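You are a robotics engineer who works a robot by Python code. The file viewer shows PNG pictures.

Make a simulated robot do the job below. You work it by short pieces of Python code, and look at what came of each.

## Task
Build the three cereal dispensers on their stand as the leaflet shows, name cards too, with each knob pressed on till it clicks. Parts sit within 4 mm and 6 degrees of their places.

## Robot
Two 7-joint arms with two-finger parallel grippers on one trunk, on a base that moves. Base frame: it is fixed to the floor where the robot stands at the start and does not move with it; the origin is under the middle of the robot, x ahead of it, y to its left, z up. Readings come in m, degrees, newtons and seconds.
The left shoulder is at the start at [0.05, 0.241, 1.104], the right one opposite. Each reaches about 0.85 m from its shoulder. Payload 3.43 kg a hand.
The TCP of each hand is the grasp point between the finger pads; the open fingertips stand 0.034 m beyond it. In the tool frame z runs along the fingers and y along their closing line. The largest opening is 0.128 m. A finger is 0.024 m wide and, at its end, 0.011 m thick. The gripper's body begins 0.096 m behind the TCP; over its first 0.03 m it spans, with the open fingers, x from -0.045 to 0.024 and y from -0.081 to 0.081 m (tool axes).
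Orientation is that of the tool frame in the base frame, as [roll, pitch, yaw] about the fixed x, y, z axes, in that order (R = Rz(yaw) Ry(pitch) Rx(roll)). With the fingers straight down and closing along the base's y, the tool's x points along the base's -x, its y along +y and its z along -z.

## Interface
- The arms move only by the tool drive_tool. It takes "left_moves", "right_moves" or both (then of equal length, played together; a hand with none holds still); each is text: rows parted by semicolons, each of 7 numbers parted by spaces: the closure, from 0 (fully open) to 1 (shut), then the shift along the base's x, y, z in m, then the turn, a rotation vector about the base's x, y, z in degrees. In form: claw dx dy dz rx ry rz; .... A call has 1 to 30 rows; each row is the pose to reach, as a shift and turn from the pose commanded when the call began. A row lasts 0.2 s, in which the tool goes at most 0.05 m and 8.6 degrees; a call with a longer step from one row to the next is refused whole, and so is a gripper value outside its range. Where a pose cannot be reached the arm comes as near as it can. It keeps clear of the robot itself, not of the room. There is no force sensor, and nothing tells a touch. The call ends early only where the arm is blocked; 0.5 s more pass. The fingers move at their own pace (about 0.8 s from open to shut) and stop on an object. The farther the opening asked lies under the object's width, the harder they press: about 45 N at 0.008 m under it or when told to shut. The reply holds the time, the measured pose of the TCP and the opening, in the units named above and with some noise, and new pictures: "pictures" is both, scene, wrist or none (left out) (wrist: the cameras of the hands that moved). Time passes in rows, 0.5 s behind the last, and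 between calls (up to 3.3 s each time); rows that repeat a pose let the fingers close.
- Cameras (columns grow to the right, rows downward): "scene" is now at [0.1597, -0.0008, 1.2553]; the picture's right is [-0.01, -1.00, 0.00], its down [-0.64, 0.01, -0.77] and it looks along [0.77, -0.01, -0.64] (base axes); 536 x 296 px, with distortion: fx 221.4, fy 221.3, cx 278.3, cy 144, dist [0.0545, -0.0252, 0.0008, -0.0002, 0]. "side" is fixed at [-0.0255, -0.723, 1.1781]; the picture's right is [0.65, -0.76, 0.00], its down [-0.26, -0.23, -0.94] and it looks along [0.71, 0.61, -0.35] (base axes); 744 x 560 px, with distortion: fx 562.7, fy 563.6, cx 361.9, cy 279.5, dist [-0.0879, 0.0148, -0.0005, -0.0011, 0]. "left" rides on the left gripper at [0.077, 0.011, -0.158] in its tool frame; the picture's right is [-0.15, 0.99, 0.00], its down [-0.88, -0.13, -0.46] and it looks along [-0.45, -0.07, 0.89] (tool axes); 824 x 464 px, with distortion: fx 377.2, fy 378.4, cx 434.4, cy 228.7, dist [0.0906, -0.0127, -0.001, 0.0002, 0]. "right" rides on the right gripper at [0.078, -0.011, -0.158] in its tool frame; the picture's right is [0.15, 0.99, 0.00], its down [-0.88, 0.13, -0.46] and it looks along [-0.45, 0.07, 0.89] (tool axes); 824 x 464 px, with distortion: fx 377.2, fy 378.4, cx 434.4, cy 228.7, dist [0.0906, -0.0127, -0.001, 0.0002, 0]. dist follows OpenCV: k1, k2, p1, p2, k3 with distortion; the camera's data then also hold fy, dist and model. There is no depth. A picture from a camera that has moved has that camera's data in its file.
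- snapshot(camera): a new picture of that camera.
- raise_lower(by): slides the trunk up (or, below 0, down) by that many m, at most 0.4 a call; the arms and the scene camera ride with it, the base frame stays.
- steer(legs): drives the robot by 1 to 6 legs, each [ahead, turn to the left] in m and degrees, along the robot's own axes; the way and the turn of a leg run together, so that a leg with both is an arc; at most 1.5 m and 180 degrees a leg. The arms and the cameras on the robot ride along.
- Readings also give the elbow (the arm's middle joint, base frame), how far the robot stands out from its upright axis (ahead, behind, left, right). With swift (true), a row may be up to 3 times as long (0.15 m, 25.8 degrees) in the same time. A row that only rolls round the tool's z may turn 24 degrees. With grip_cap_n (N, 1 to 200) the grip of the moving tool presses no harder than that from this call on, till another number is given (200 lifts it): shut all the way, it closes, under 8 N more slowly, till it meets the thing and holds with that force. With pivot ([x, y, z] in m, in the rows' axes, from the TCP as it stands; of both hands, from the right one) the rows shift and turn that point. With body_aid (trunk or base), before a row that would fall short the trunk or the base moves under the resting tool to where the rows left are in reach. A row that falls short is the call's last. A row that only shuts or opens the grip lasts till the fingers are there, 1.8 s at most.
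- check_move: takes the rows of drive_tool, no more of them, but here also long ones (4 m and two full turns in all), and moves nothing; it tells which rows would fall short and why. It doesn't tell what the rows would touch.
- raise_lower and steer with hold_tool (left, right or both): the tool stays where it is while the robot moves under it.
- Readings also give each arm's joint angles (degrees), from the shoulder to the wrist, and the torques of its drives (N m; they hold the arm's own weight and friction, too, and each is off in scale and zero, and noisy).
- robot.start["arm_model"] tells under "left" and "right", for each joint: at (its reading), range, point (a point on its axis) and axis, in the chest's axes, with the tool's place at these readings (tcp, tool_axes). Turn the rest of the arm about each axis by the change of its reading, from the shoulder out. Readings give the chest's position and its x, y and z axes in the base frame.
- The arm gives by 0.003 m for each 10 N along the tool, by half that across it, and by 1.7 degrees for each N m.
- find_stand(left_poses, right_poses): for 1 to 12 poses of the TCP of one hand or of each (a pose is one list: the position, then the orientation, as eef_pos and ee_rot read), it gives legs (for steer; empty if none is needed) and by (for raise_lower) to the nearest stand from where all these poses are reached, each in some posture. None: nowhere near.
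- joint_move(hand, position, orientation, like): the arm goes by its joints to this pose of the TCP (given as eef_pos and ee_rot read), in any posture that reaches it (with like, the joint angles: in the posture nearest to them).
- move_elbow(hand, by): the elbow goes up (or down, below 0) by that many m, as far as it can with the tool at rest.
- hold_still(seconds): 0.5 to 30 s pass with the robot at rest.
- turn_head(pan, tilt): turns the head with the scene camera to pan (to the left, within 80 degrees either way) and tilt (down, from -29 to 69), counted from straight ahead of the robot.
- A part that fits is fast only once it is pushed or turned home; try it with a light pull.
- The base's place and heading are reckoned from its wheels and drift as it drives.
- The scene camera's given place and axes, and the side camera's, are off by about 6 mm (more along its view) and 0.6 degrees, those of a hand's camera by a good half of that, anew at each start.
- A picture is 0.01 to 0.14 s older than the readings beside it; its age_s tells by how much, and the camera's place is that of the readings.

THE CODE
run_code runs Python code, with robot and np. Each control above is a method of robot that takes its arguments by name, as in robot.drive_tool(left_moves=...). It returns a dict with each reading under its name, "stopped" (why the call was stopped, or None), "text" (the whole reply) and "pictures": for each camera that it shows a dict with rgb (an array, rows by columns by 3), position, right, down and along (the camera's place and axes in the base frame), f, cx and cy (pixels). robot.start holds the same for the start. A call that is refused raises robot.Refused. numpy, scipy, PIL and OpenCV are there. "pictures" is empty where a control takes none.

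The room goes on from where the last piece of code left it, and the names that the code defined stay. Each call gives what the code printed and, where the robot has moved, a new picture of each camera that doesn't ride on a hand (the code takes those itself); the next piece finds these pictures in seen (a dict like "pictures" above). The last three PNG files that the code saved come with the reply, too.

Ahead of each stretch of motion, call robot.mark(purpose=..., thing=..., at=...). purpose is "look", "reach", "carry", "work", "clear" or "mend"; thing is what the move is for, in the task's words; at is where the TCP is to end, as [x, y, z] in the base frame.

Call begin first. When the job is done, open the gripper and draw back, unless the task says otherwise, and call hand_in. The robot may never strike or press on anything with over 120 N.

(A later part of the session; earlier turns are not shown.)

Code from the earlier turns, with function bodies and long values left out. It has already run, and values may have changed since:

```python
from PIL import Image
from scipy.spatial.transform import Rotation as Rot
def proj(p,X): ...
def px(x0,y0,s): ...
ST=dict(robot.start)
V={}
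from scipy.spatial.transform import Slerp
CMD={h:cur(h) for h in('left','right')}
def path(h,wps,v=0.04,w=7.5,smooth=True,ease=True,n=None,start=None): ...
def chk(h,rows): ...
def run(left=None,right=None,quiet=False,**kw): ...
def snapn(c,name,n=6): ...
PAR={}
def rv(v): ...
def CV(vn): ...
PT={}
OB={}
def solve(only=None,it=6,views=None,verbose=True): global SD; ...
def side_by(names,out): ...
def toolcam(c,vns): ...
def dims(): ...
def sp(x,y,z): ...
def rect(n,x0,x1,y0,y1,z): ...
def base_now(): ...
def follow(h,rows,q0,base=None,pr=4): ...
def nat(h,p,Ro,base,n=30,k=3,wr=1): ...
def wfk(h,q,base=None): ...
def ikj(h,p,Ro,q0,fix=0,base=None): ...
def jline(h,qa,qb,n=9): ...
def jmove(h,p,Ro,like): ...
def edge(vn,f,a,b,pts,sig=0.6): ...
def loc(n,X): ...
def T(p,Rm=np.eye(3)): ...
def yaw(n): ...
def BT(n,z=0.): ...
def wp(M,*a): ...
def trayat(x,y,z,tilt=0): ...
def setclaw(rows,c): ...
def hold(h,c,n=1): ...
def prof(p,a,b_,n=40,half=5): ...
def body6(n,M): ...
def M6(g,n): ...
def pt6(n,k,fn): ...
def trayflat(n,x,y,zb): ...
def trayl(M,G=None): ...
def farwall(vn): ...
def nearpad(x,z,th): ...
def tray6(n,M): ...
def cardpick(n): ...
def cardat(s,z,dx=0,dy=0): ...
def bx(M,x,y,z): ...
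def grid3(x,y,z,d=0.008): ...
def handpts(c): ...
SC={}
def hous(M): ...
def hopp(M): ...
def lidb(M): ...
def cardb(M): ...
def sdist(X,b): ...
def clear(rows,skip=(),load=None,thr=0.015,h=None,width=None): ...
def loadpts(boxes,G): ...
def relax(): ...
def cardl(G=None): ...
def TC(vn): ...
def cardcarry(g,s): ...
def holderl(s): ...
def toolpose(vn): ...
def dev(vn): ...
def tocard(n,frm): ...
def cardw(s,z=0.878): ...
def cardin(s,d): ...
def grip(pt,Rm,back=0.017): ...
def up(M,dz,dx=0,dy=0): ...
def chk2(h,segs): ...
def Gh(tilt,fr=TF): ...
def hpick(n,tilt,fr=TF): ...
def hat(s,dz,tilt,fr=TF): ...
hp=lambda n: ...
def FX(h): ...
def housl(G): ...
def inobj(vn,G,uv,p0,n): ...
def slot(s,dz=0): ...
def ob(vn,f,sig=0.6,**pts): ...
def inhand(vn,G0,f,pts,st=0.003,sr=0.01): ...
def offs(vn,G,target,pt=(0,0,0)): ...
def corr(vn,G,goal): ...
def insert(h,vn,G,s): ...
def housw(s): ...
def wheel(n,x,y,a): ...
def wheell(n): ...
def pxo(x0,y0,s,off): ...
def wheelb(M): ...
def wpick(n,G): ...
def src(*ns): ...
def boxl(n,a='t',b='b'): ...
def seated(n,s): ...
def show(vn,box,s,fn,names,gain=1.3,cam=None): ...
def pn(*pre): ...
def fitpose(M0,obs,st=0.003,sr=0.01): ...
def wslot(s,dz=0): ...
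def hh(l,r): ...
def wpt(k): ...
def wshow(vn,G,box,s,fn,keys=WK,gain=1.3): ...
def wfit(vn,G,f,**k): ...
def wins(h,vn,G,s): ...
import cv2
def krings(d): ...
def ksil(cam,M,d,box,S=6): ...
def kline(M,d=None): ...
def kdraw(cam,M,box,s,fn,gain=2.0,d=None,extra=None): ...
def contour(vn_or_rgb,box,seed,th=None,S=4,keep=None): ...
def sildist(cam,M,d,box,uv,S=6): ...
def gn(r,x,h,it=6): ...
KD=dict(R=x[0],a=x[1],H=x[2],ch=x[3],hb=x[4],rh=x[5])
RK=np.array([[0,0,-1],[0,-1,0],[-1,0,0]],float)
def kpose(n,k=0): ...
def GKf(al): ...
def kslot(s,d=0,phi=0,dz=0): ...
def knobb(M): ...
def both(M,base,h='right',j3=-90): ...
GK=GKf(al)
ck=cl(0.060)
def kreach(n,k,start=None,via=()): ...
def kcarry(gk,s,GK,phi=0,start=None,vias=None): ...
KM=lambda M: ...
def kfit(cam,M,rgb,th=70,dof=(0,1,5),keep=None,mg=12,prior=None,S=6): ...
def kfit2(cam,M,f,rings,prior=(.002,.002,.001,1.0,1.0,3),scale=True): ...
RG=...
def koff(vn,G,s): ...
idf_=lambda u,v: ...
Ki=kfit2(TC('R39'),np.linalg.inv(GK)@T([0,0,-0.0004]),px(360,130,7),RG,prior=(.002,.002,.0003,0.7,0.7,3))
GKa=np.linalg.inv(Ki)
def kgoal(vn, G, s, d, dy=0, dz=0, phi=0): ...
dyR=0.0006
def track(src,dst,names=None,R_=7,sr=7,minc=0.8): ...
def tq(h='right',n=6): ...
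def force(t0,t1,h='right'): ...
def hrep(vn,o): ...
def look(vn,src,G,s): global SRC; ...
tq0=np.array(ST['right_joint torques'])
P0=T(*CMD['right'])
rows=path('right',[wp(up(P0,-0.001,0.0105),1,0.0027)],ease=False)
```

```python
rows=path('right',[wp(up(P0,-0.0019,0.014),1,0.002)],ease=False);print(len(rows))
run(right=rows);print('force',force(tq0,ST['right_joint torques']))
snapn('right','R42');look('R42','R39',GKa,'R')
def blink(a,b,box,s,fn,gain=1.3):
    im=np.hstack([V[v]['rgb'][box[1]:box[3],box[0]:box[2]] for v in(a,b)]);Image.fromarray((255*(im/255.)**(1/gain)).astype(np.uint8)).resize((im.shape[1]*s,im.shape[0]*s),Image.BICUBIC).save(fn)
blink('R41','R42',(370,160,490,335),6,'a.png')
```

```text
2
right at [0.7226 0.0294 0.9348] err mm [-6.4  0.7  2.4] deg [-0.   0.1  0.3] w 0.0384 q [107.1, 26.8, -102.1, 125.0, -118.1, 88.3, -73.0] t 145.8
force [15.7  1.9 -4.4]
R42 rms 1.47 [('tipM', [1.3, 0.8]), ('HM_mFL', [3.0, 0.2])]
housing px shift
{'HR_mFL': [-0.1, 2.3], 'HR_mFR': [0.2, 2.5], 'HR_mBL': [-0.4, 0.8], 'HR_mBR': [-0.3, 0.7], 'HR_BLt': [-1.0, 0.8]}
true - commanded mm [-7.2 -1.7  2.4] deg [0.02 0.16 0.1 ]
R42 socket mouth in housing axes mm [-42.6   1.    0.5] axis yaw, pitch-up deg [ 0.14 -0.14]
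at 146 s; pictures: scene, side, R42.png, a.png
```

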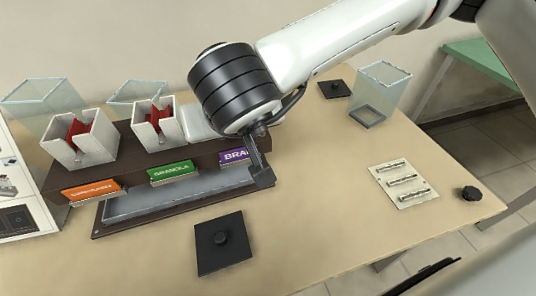

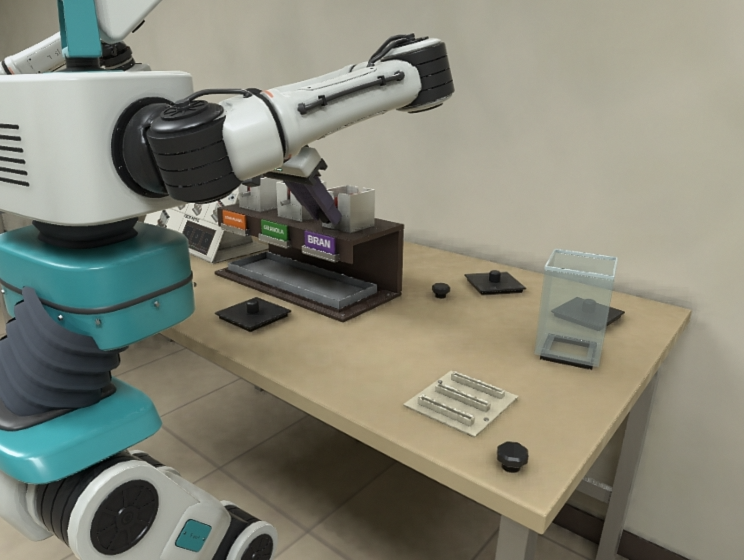

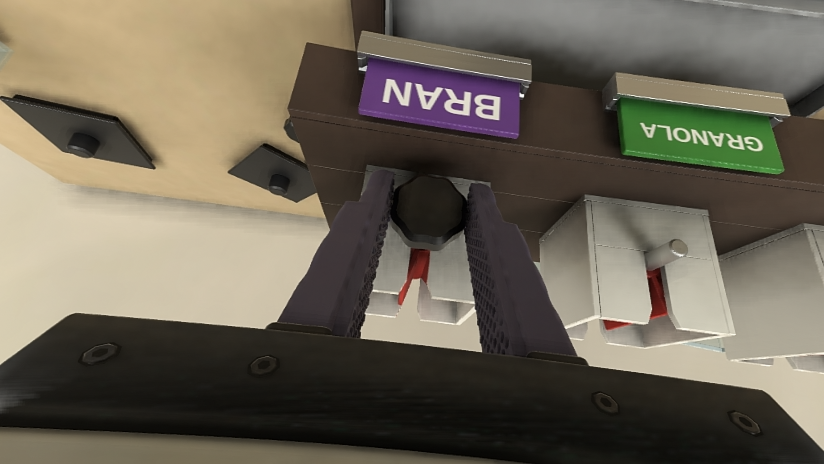

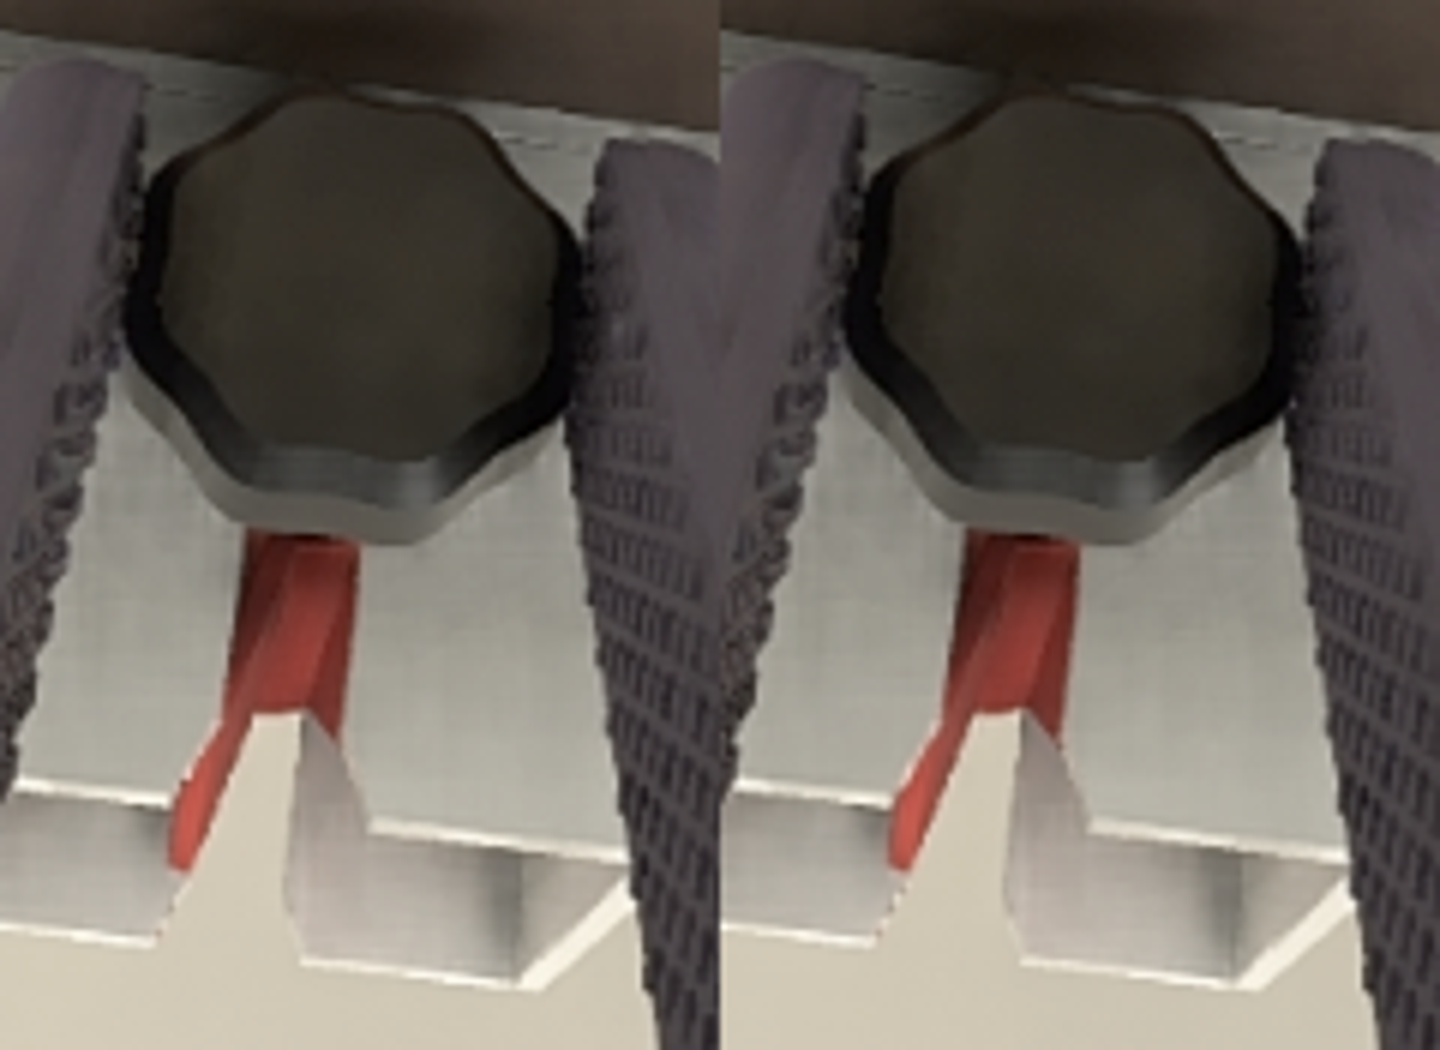

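```python
rows=path('right',[wp(up(P0,0,-0.001),1,0.005)],ease=False);print(len(rows))
run(right=rows);print('force',force(tq0,ST['right_joint torques']))
snapn('right','R43');look('R43','R39',GKa,'R')
blink('R42','R43',(370,160,490,335),6,'a.png')
```

```text
4
right at [0.7172 0.0286 0.9331] err mm [ 3.2 -0.1 -1.2] deg [ 0.1 -0.3  0.1] w 0.0384 q [107.1, 26.4, -102.0, 126.6, -118.6, 89.5, -71.1] t 146.9
force [-3.5  1.2 -0.1]
R43 rms 1.45 [('tipM', [1.6, 0.9]), ('HM_mFL', [2.9, 0.2])]
housing px shift
{'HR_mFL': [0.4, 0.3], 'HR_mFR': [0.2, 0.3], 'HR_mBL': [0.1, 0.5], 'HR_mBR': [-1.1, 0.2], 'HR_BLt': [-0.5, 0.5]}
true - commanded mm [ 2.3 -2.  -0.4] deg [ 0.15 -0.28 -0.07]
R43 socket mouth in housing axes mm [-48.    0.8  -0.1] axis yaw, pitch-up deg [-0.04  0.31]
at 147 s; pictures: scene, side, R43.png, a.png
```

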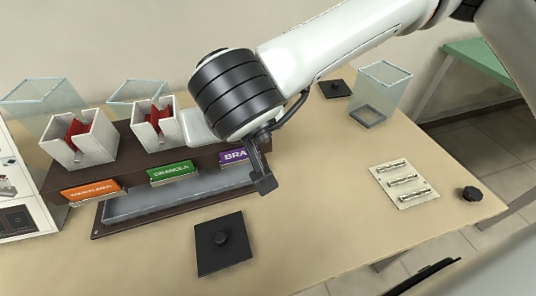

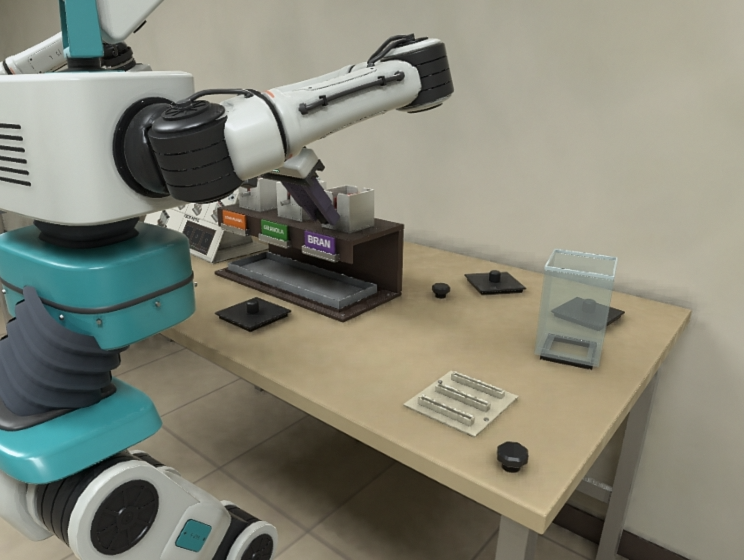

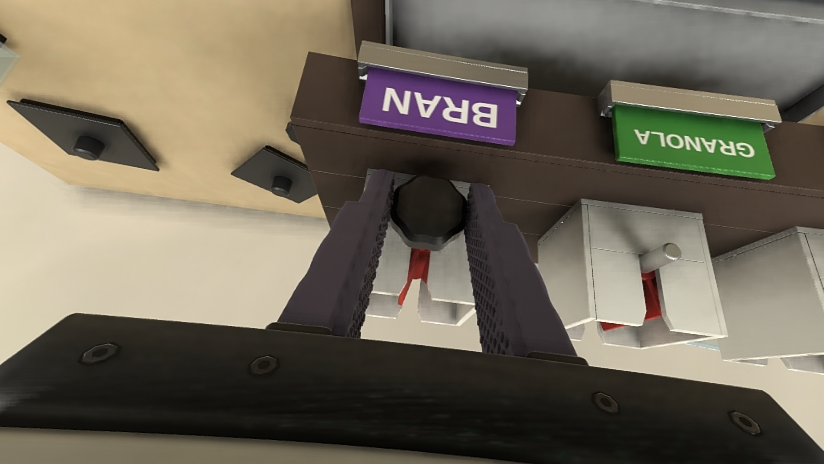

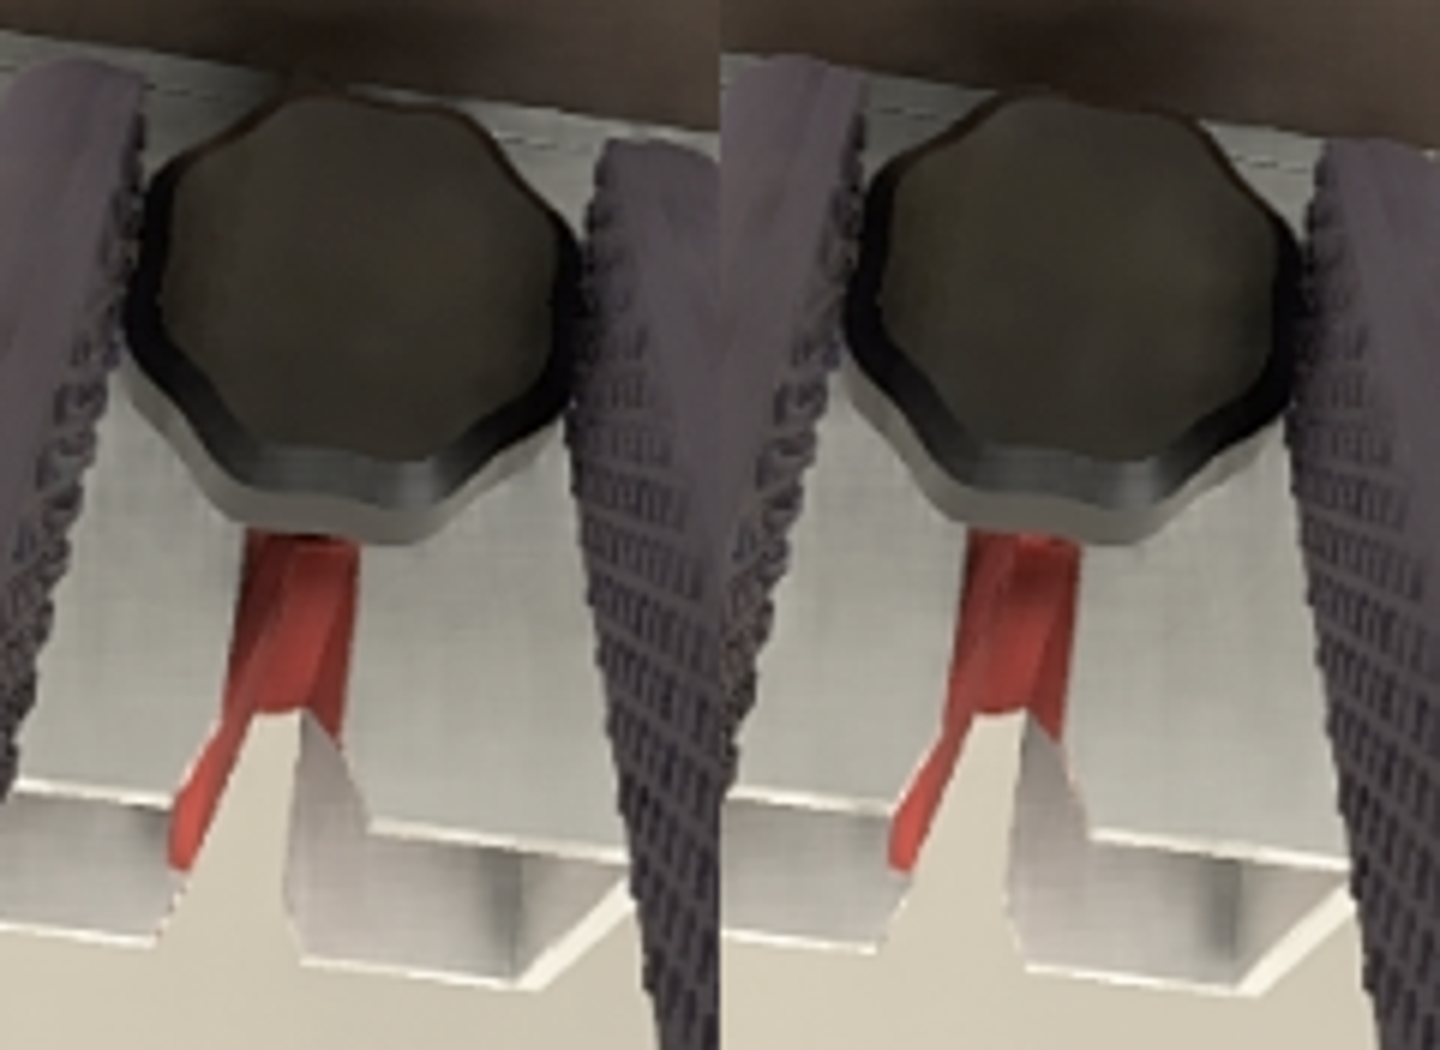

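```python
Pc=up(P0,0,0.0042)
rc=path('right',[wp(Pc,1,0.006)],ease=False)
def kback(Pc,n,k,vias):
    gk=kpose(n,k)@GK;pre=up(gk@T([0,0,-0.025]),0.03);sl=Slerp([0,1],Rot.from_matrix([Pc[:3,:3],gk[:3,:3]]))
    return gk,path('right',[wp(Pc@T([0,0,-0.04]),ck,0.02)]+[(p,sl(t).as_matrix(),ck) for p,t in vias]+[wp(pre,ck,0.03)],start=(ck,Pc[:3,3],Pc[:3,:3]),w=8.2)
SC['knob2']=knobb(kslot('R'))
gk,r1=kback(Pc,'knob1',0,[((0.74,-0.08,0.975),0.24),((0.85,-0.16,0.93),0.64)])
r2=path('right',[wp(gk,ck,0.015)],start=r1[-1]);clear(r1+r2);q1,_=follow('right',r1+r2,ST['right_joint angles'],pr=6)
r3=kcarry(gk,'M',GK,15,vias=[((0.86,-0.15,0.93),0.36),((0.74,-0.05,0.985),0.74),((0.685,0.07,0.975),0.93)])
clear(r3,skip=['knob1'],load=loadpts(knobb(np.eye(4)),GK),width=0.037);follow('right',r3,q1,pr=5);print(len(r1),len(r3),chk2('right',[r1,r2,r3]))
```

```text
clear: fing-knob2 6.7@3.5, fing-H3 6.6@4.5, fing-knob1 9.5@24.5, fing-table 4.9@25.0
0 [0.709 0.029 0.945] [ 111.   26. -103.  127. -115.   89.  -70.] e 0.000 [ 0.32 -0.36  0.1 ]
6 [ 0.743 -0.083  0.975] [ 112.   56.  -97.  126. -102.   79.  -67.] e 0.000 [ 0.23 -0.49  0.07]
12 [ 0.837 -0.158  0.939] [ 94.  66. -87. 102. -89.  64. -61.] e 0.000 [ 0.19 -0.52  0.01]
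18 [ 0.905 -0.151  0.839] [ 71.  60. -80.  83. -76.  40. -42.] e 0.000 [ 0.21 -0.5  -0.05]
24 [ 0.929 -0.127  0.761] [ 60.  51. -75.  72. -73.  31. -42.] e 0.000 [ 0.23 -0.47 -0.1 ]
25 [ 0.931 -0.126  0.756] [ 59.  50. -75.  71. -73.  31. -43.] e 0.000 [ 0.24 -0.47 -0.11]
clear: load-table 11.1@0.0, fing-H3 13.5@14.0, load-H3 5.6@14.5, load-knob2 5.0@15.5, fing-knob2 13.5@16.0, load-W2 9.5@22.0, load-stand 14.1@22.0
0 [ 0.931 -0.126  0.766] [ 60.  51. -75.  72. -74.  32. -41.] e 0.000 [ 0.24 -0.47 -0.1 ]
5 [ 0.897 -0.142  0.884] [ 73.  61. -74.  89. -86.  49. -47.] e 0.000 [ 0.21 -0.5  -0.04]
10 [ 0.816 -0.129  0.961] [ 84.  67. -73. 112. -97.  65. -61.] e 0.000 [ 0.19 -0.52 -0.01]
15 [ 0.72  -0.02   0.984] [  98.   50.  -82.  133. -111.   82.  -59.] e 0.000 [ 0.26 -0.47  0.03]
20 [0.681 0.152 0.943] [ 111.    9. -102.  119. -118.   81.  -52.] e 0.000 [ 0.34 -0.27  0.11]
22 [0.697 0.157 0.934] [ 111.    8. -105.  116. -119.   78.  -53.] e 0.000 [ 0.34 -0.27  0.11]
21 23 every row is in reach
at 147 s; pictures: scene, side
```

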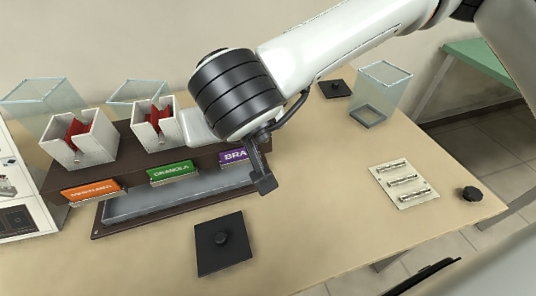

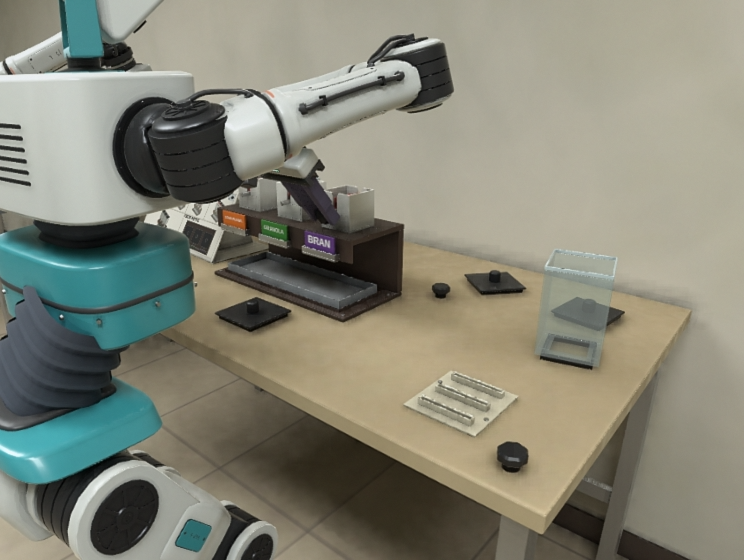

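```python
def kback(Pc,n,k,vias):
    gk=kpose(n,k)@GK;pre=up(gk@T([0,0,-0.025]),0.03);sl=Slerp([0,1],Rot.from_matrix([Pc[:3,:3],gk[:3,:3]]))
    return gk,path('right',[wp(Pc@T([0,0,-0.055]),ck,0.022)]+[(p,sl(t).as_matrix(),ck) for p,t in vias]+[wp(pre,ck,0.03)],start=(ck,Pc[:3,3],Pc[:3,:3]),w=8.2)
gk,r1=kback(Pc,'knob1',0,[((0.735,-0.09,1.0),0.26),((0.85,-0.16,0.93),0.66)])
r2=path('right',[wp(gk,ck,0.015)],start=r1[-1]);clear(r1+r2,thr=0.02)
VM=[((0.86,-0.15,0.935),0.36),((0.735,-0.06,1.005),0.74),((0.68,0.07,0.99),0.93)]
r3=kcarry(gk,'M',GK,15,vias=VM)
clear(r3,skip=['knob1'],load=loadpts(knobb(np.eye(4)),GK),width=0.037,thr=0.025);t=chk2('right',[r1,r2,r3]);print(len(r1),len(r3),t)
if 'every' in t:
    robot.mark(purpose='clear',thing='first knob',at=Pc[:3,3].tolist())
    run(right=rc+[(ck,*rc[-1][1:])])
    robot.mark(purpose='reach',thing='second knob',at=gk[:3,3].tolist())
    run(right=r1)
    snapn('right','R44');ob('R44',px(0,0,1));snapn('scene','S20',6);ob('S20',px(0,0,1))
    show('R44',(0,0,824,464),1.7,'a.png',pn('lid2_','lid2kk','screwBR','k1c'),gain=1.3)
    kdraw(CV('S20'),KM(kslot('R')),(190,75,270,150),12,'b.png',gain=1.2)
```

```text
clear: fing-knob2 8.5@0.5, fing-knob1 9.5@25.5, fing-table 4.9@26.0
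clear: fing-table 15.2@0.0, load-table 10.7@0.0, load-knob2 22.7@16.5, load-gr 15.4@23.0, load-stand 14.1@23.0, load-W2 9.5@23.0, fing-stand 20.0@23.0, fing-W2 18.7@23.0, fing-gr 16.1@23.0
22 24 every row is in reach
right at [0.7192 0.0293 0.9345] err mm [-0.   0.6  0.2] deg [0.1 0.1 0. ] w 0.0604 q [107.1, 26.7, -102.0, 126.0, -118.3, 88.9, -72.0] t 148.0
right at [ 0.9189 -0.1393  0.8004] err mm [ 0.7  0.8 -1.3] deg [-0.2 -0.  -0.1] w 0.0604 q [69.8, 56.7, -86.2, 78.1, -68.0, 30.1, -39.7] t 153.0
a.png lid2_FL=(928,197) lid2_FR=(937,420) lid2_BL=(1161,224) lid2_BR=(1210,451) lid2kk=(1090,287) screwBR=(409,320) k1c=(722,357)
at 153 s; pictures: scene, side, S20.png, a.png, b.png
```

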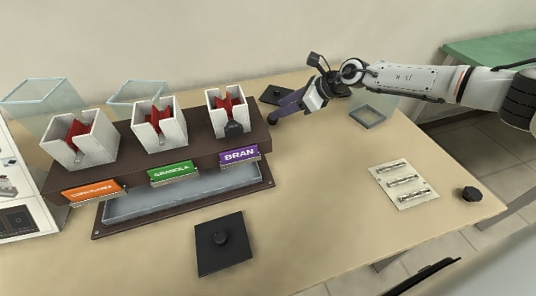

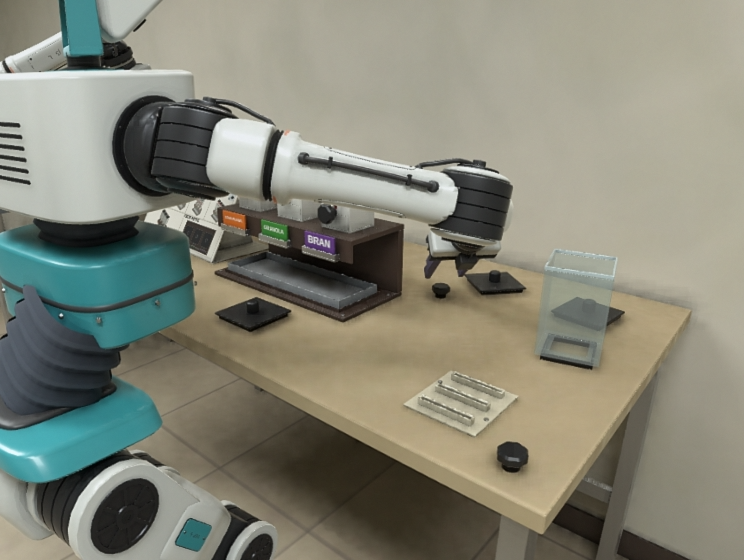

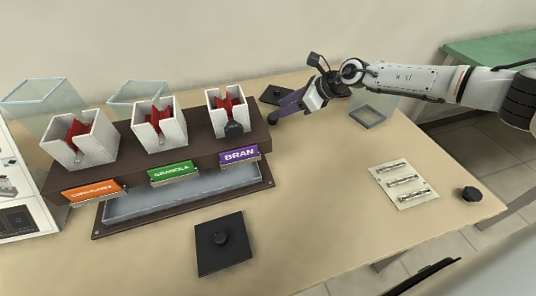

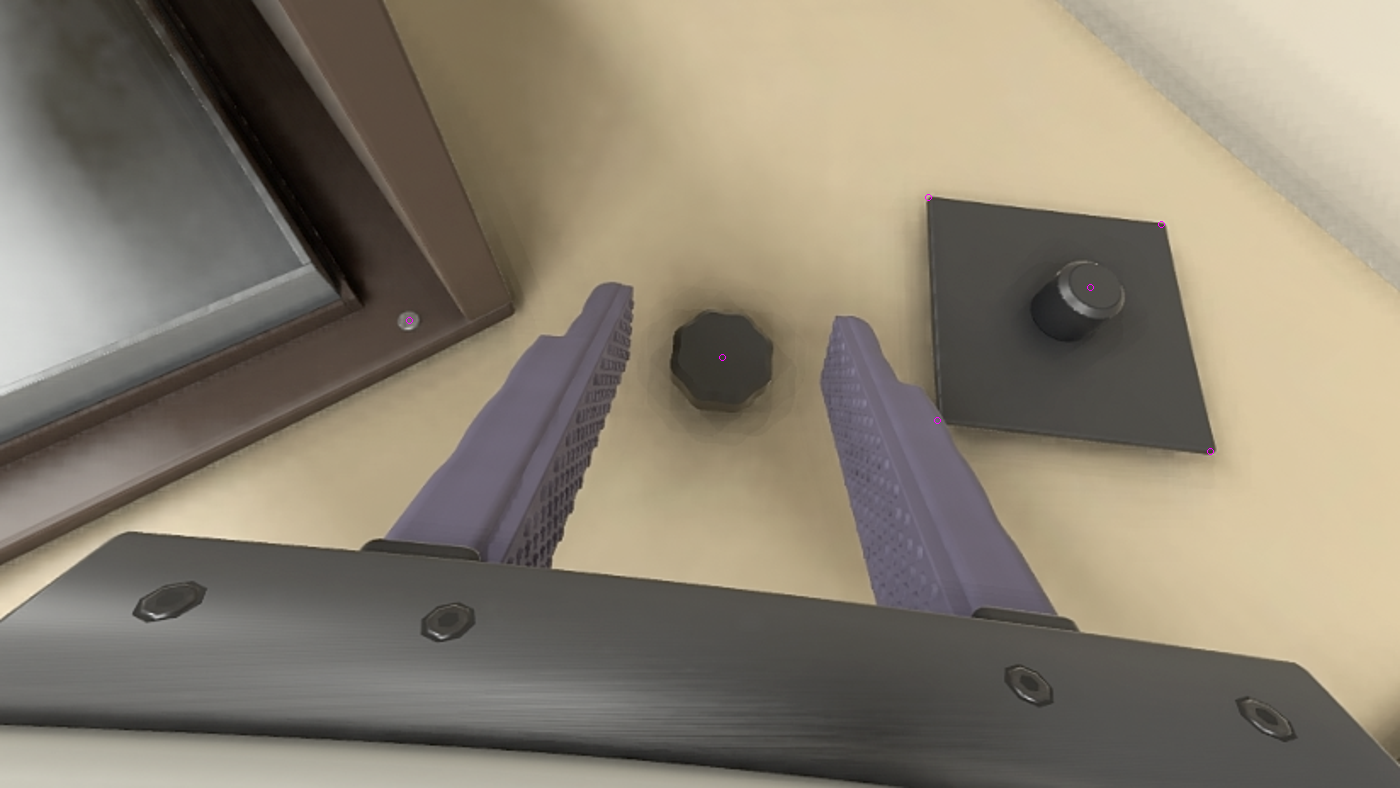

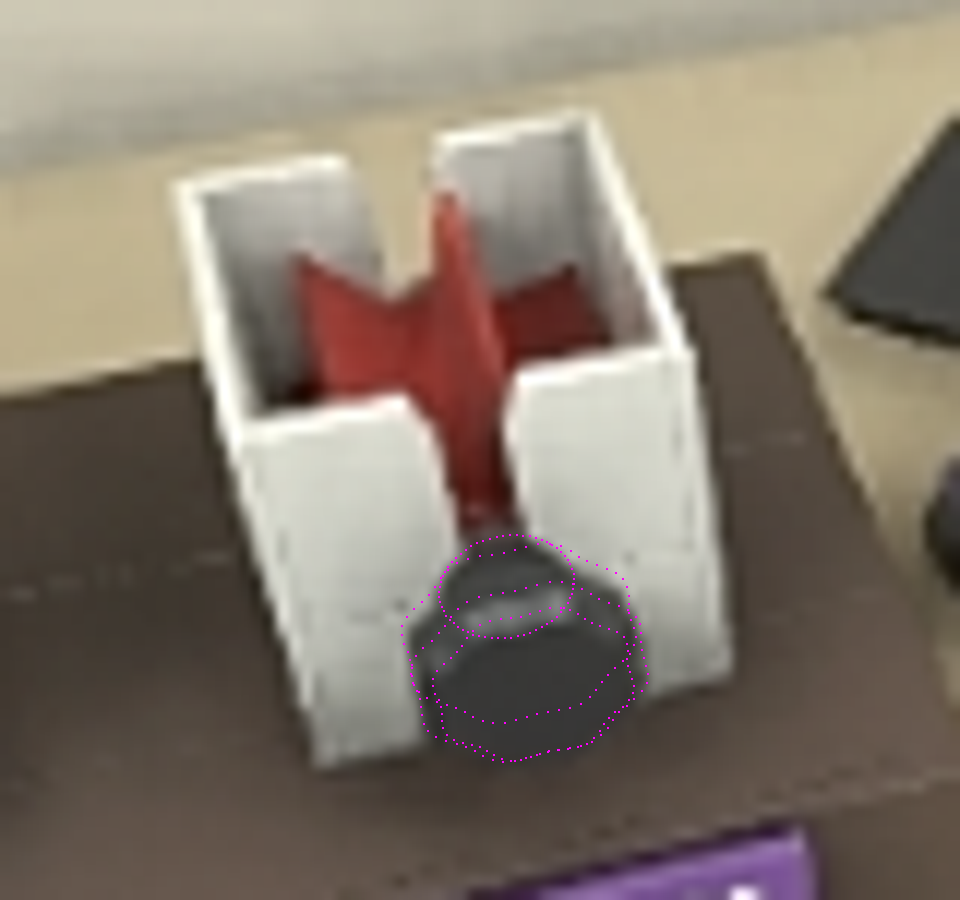

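```python
o=track('R37','R44',names=['lid2_FL','lid2_BL','lid2_BR','lid2kk','screwBR']);print(o)
ob('R44',idf_,0.5,**o);solve(only=['R44'],views=['R44']);dev('R44')
M1,_=kfit(CV('R44'),kpose('knob1'),V['R44']['rgb'],th=58)
gk=corr('R44',GK,M1);r2=path('right',[wp(gk,ck,0.014)]);clear(r2)
robot.mark(purpose='reach',thing='second knob',at=gk[:3,3].tolist())
run(right=r2)
run(right=hold('right',1.,2))
snapn('right','R45');ob('R45',px(0,0,1))
o=track('R44','R45');ob('R45',idf_,0.5,**o);solve(only=['R45'],views=['R45']);print(list(o))
K0=np.linalg.inv(toolpose('R45'))@M1;print('knob in hand vs nominal',((GK@K0)[:3,3]*1e3).round(1),np.degrees(Rot.from_matrix((GK@K0)[:3,:3]).as_rotvec()).round(2))
kdraw(TC('R45'),KM(np.linalg.inv(GKa)),(360,130,500,270),7,'a.png')
```

```text
{'lid2_FL': (np.float64(544.9935510782663), np.float64(116.03454169510145)), 'lid2_BL': (np.float64(684.1951249630843), np.float64(130.78546408961523)), 'lid2_BR': (np.float64(714.9187146727343), np.float64(263.4708583004159)), 'screwBR': (np.float64(239.6761375819985), np.float64(188.24607727023422))}
R44 rms 1.59 [('lid2_FL', [1.2, -1.2]), ('lid2_BR', [-1.2, 0.9])]
true - commanded mm [-0.2 -0.7 -1.4] deg [-0.11  0.05 -0.21]
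knob fit {0: -0.63, 1: -0.18, 5: 1.92} rms px 1.21 135
clear: fing-knob1 8.7@4.0, fing-table 6.3@4.0
right at [ 0.933  -0.1258  0.7558] err mm [ 1.8  0.2 -1.2] deg [-0.1  0.1 -0.4] w 0.0604 q [63.6, 49.6, -82.2, 68.1, -62.9, 30.6, -50.5] t 154.4
right at [ 0.9316 -0.1264  0.7569] err mm [ 0.4 -0.4 -0.1] deg [ 0.1 -0.   0.1] w 0.0382 q [63.5, 49.6, -81.8, 67.8, -62.4, 31.2, -51.5] t 155.6
R45 rms 1.98 [('lid2_FL', [1.8, -1.5])]
['lid2_FL', 'lid2_BL', 'lid2_BR', 'screwBR']
knob in hand vs nominal [ 0.5 -0.2 -0.4] [-0.19 -0.04 -0.15]
at 156 s; pictures: scene, side, R45.png, a.png
```

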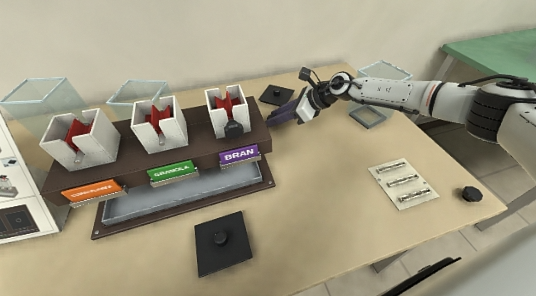

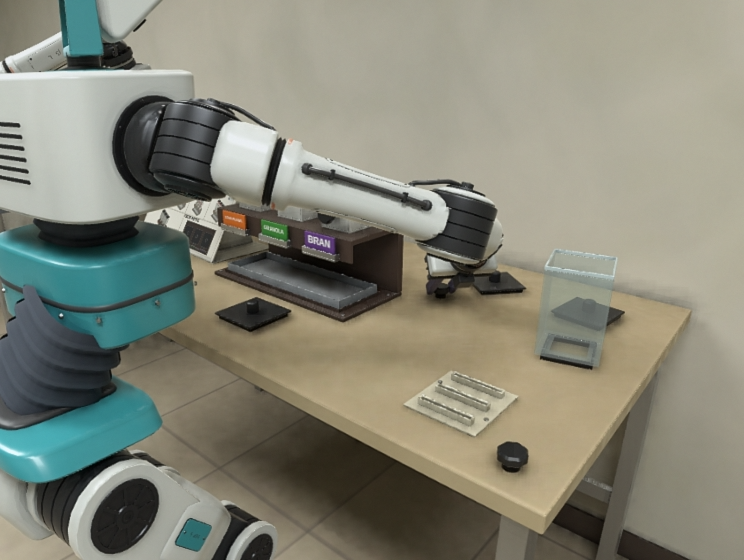

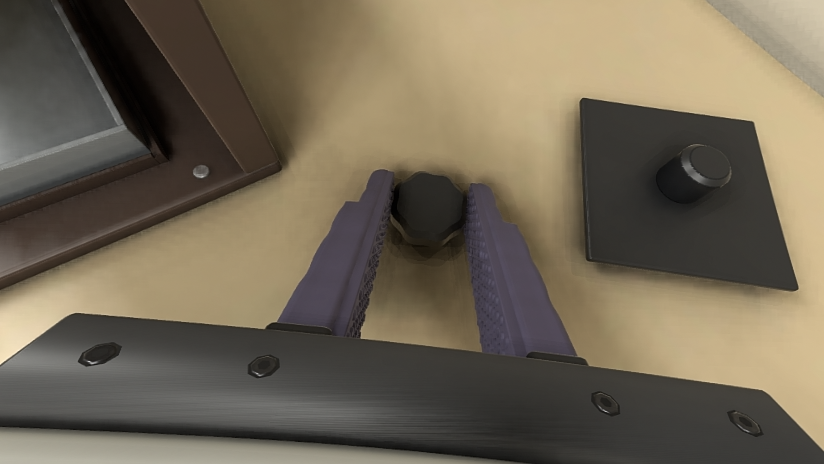

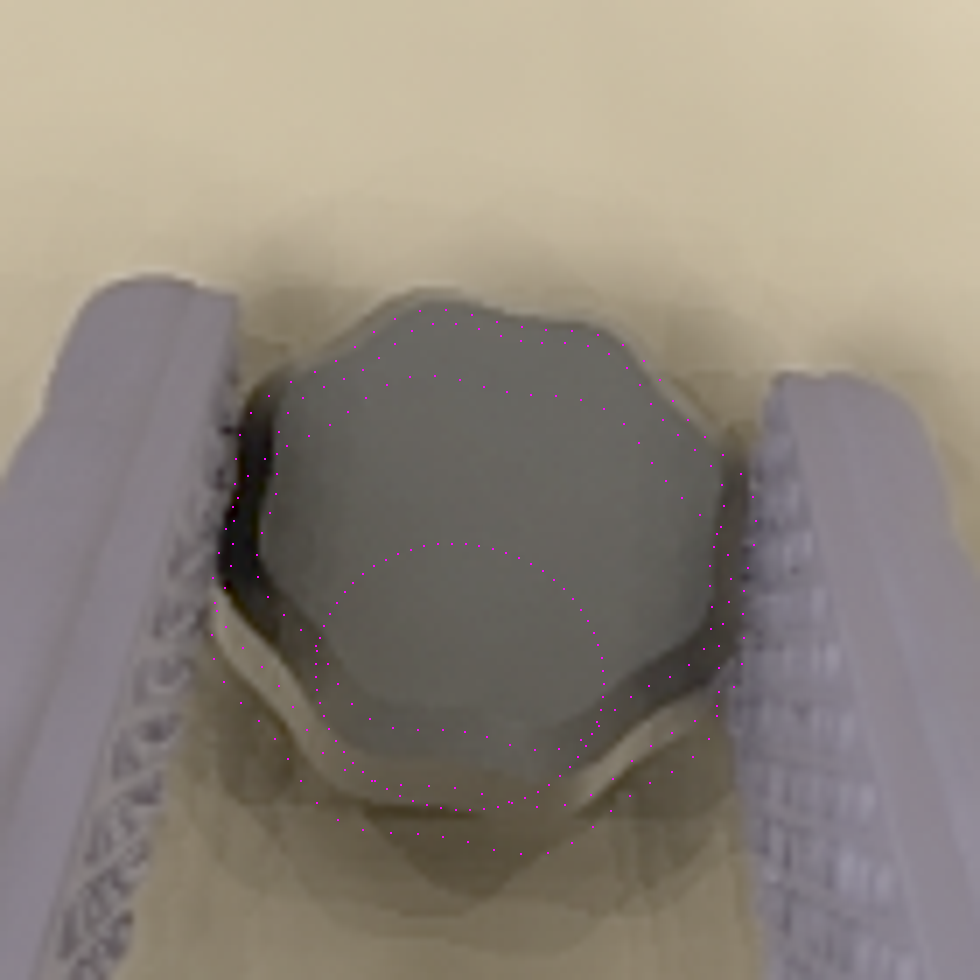

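```python
zK=(GK@K0)[2,3]
r3=kcarry(T(*CMD['right']),'M',GK,15,vias=VM);t=chk('right',r3);print(len(r3),t)
robot.mark(purpose='carry',thing='second knob',at=(kslot('M',0,15)@GK)[:3,3].tolist())
run(right=r3)
snapn('right','R46');ob('R46',px(0,0,1))
show('R46',(20,130,330,400),4.3,'a.png',pn('HR_'),gain=1.1)
show('R46',(520,100,824,350),4.3,'b.png',pn('HL_','tipL','st_top'),gain=1.1)
show('R46',(350,130,510,345),6,'c.png',pn('HM_'),gain=1.3)
```

```text
24 every row is in reach
right at [0.6986 0.1564 0.9347] err mm [ 1.4 -0.3  0.6] deg [0.1 0.2 0. ] w 0.0382 q [102.6, 10.1, -98.6, 115.9, -123.7, 84.2, -57.0] t 160.9
a.png HR_FLt=(1006,848) HR_FLb=(1012,311) HR_FRt=(254,970) HR_FRb=(363,364) HR_BLt=(1152,917) HR_BLb=(1145,497) HR_BRt=(623,1009) HR_BRb=(671,550) HR_seamL=(975,536) HR_seamR=(365,607) HR_mFL=(739,891) HR_mBL=(960,950) HR_mFR=(563,920) HR_mBR=(836,971)
b.png st_topFL=(971,112) st_topBL=(360,552) HL_FLt=(750,707) HL_FLb=(558,282) HL_FRt=(275,769) HL_FRb=(130,325) HL_BLt=(453,824) HL_BLb=(325,477) HL_BRt=(83,876) tipL=(506,451) HL_seamL=(612,462) HL_seamR=(215,508) HL_mFL=(570,730) HL_mBL=(313,843) HL_mFR=(459,745) HL_mBR=(226,855)
c.png HM_FLt=(864,967) HM_FLb=(715,319) HM_FRt=(105,1078) HM_FRb=(35,383) HM_BLt=(717,1104) HM_BLb=(612,582) HM_BRt=(134,1195) HM_BRb=(78,642) HM_seamL=(738,593) HM_seamR=(108,666) HM_mFL=(584,1007) HM_mBL=(501,1137) HM_mFR=(406,1033) HM_mBR=(364,1159)
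at 161 s; pictures: scene, side, a.png, b.png, c.png
```

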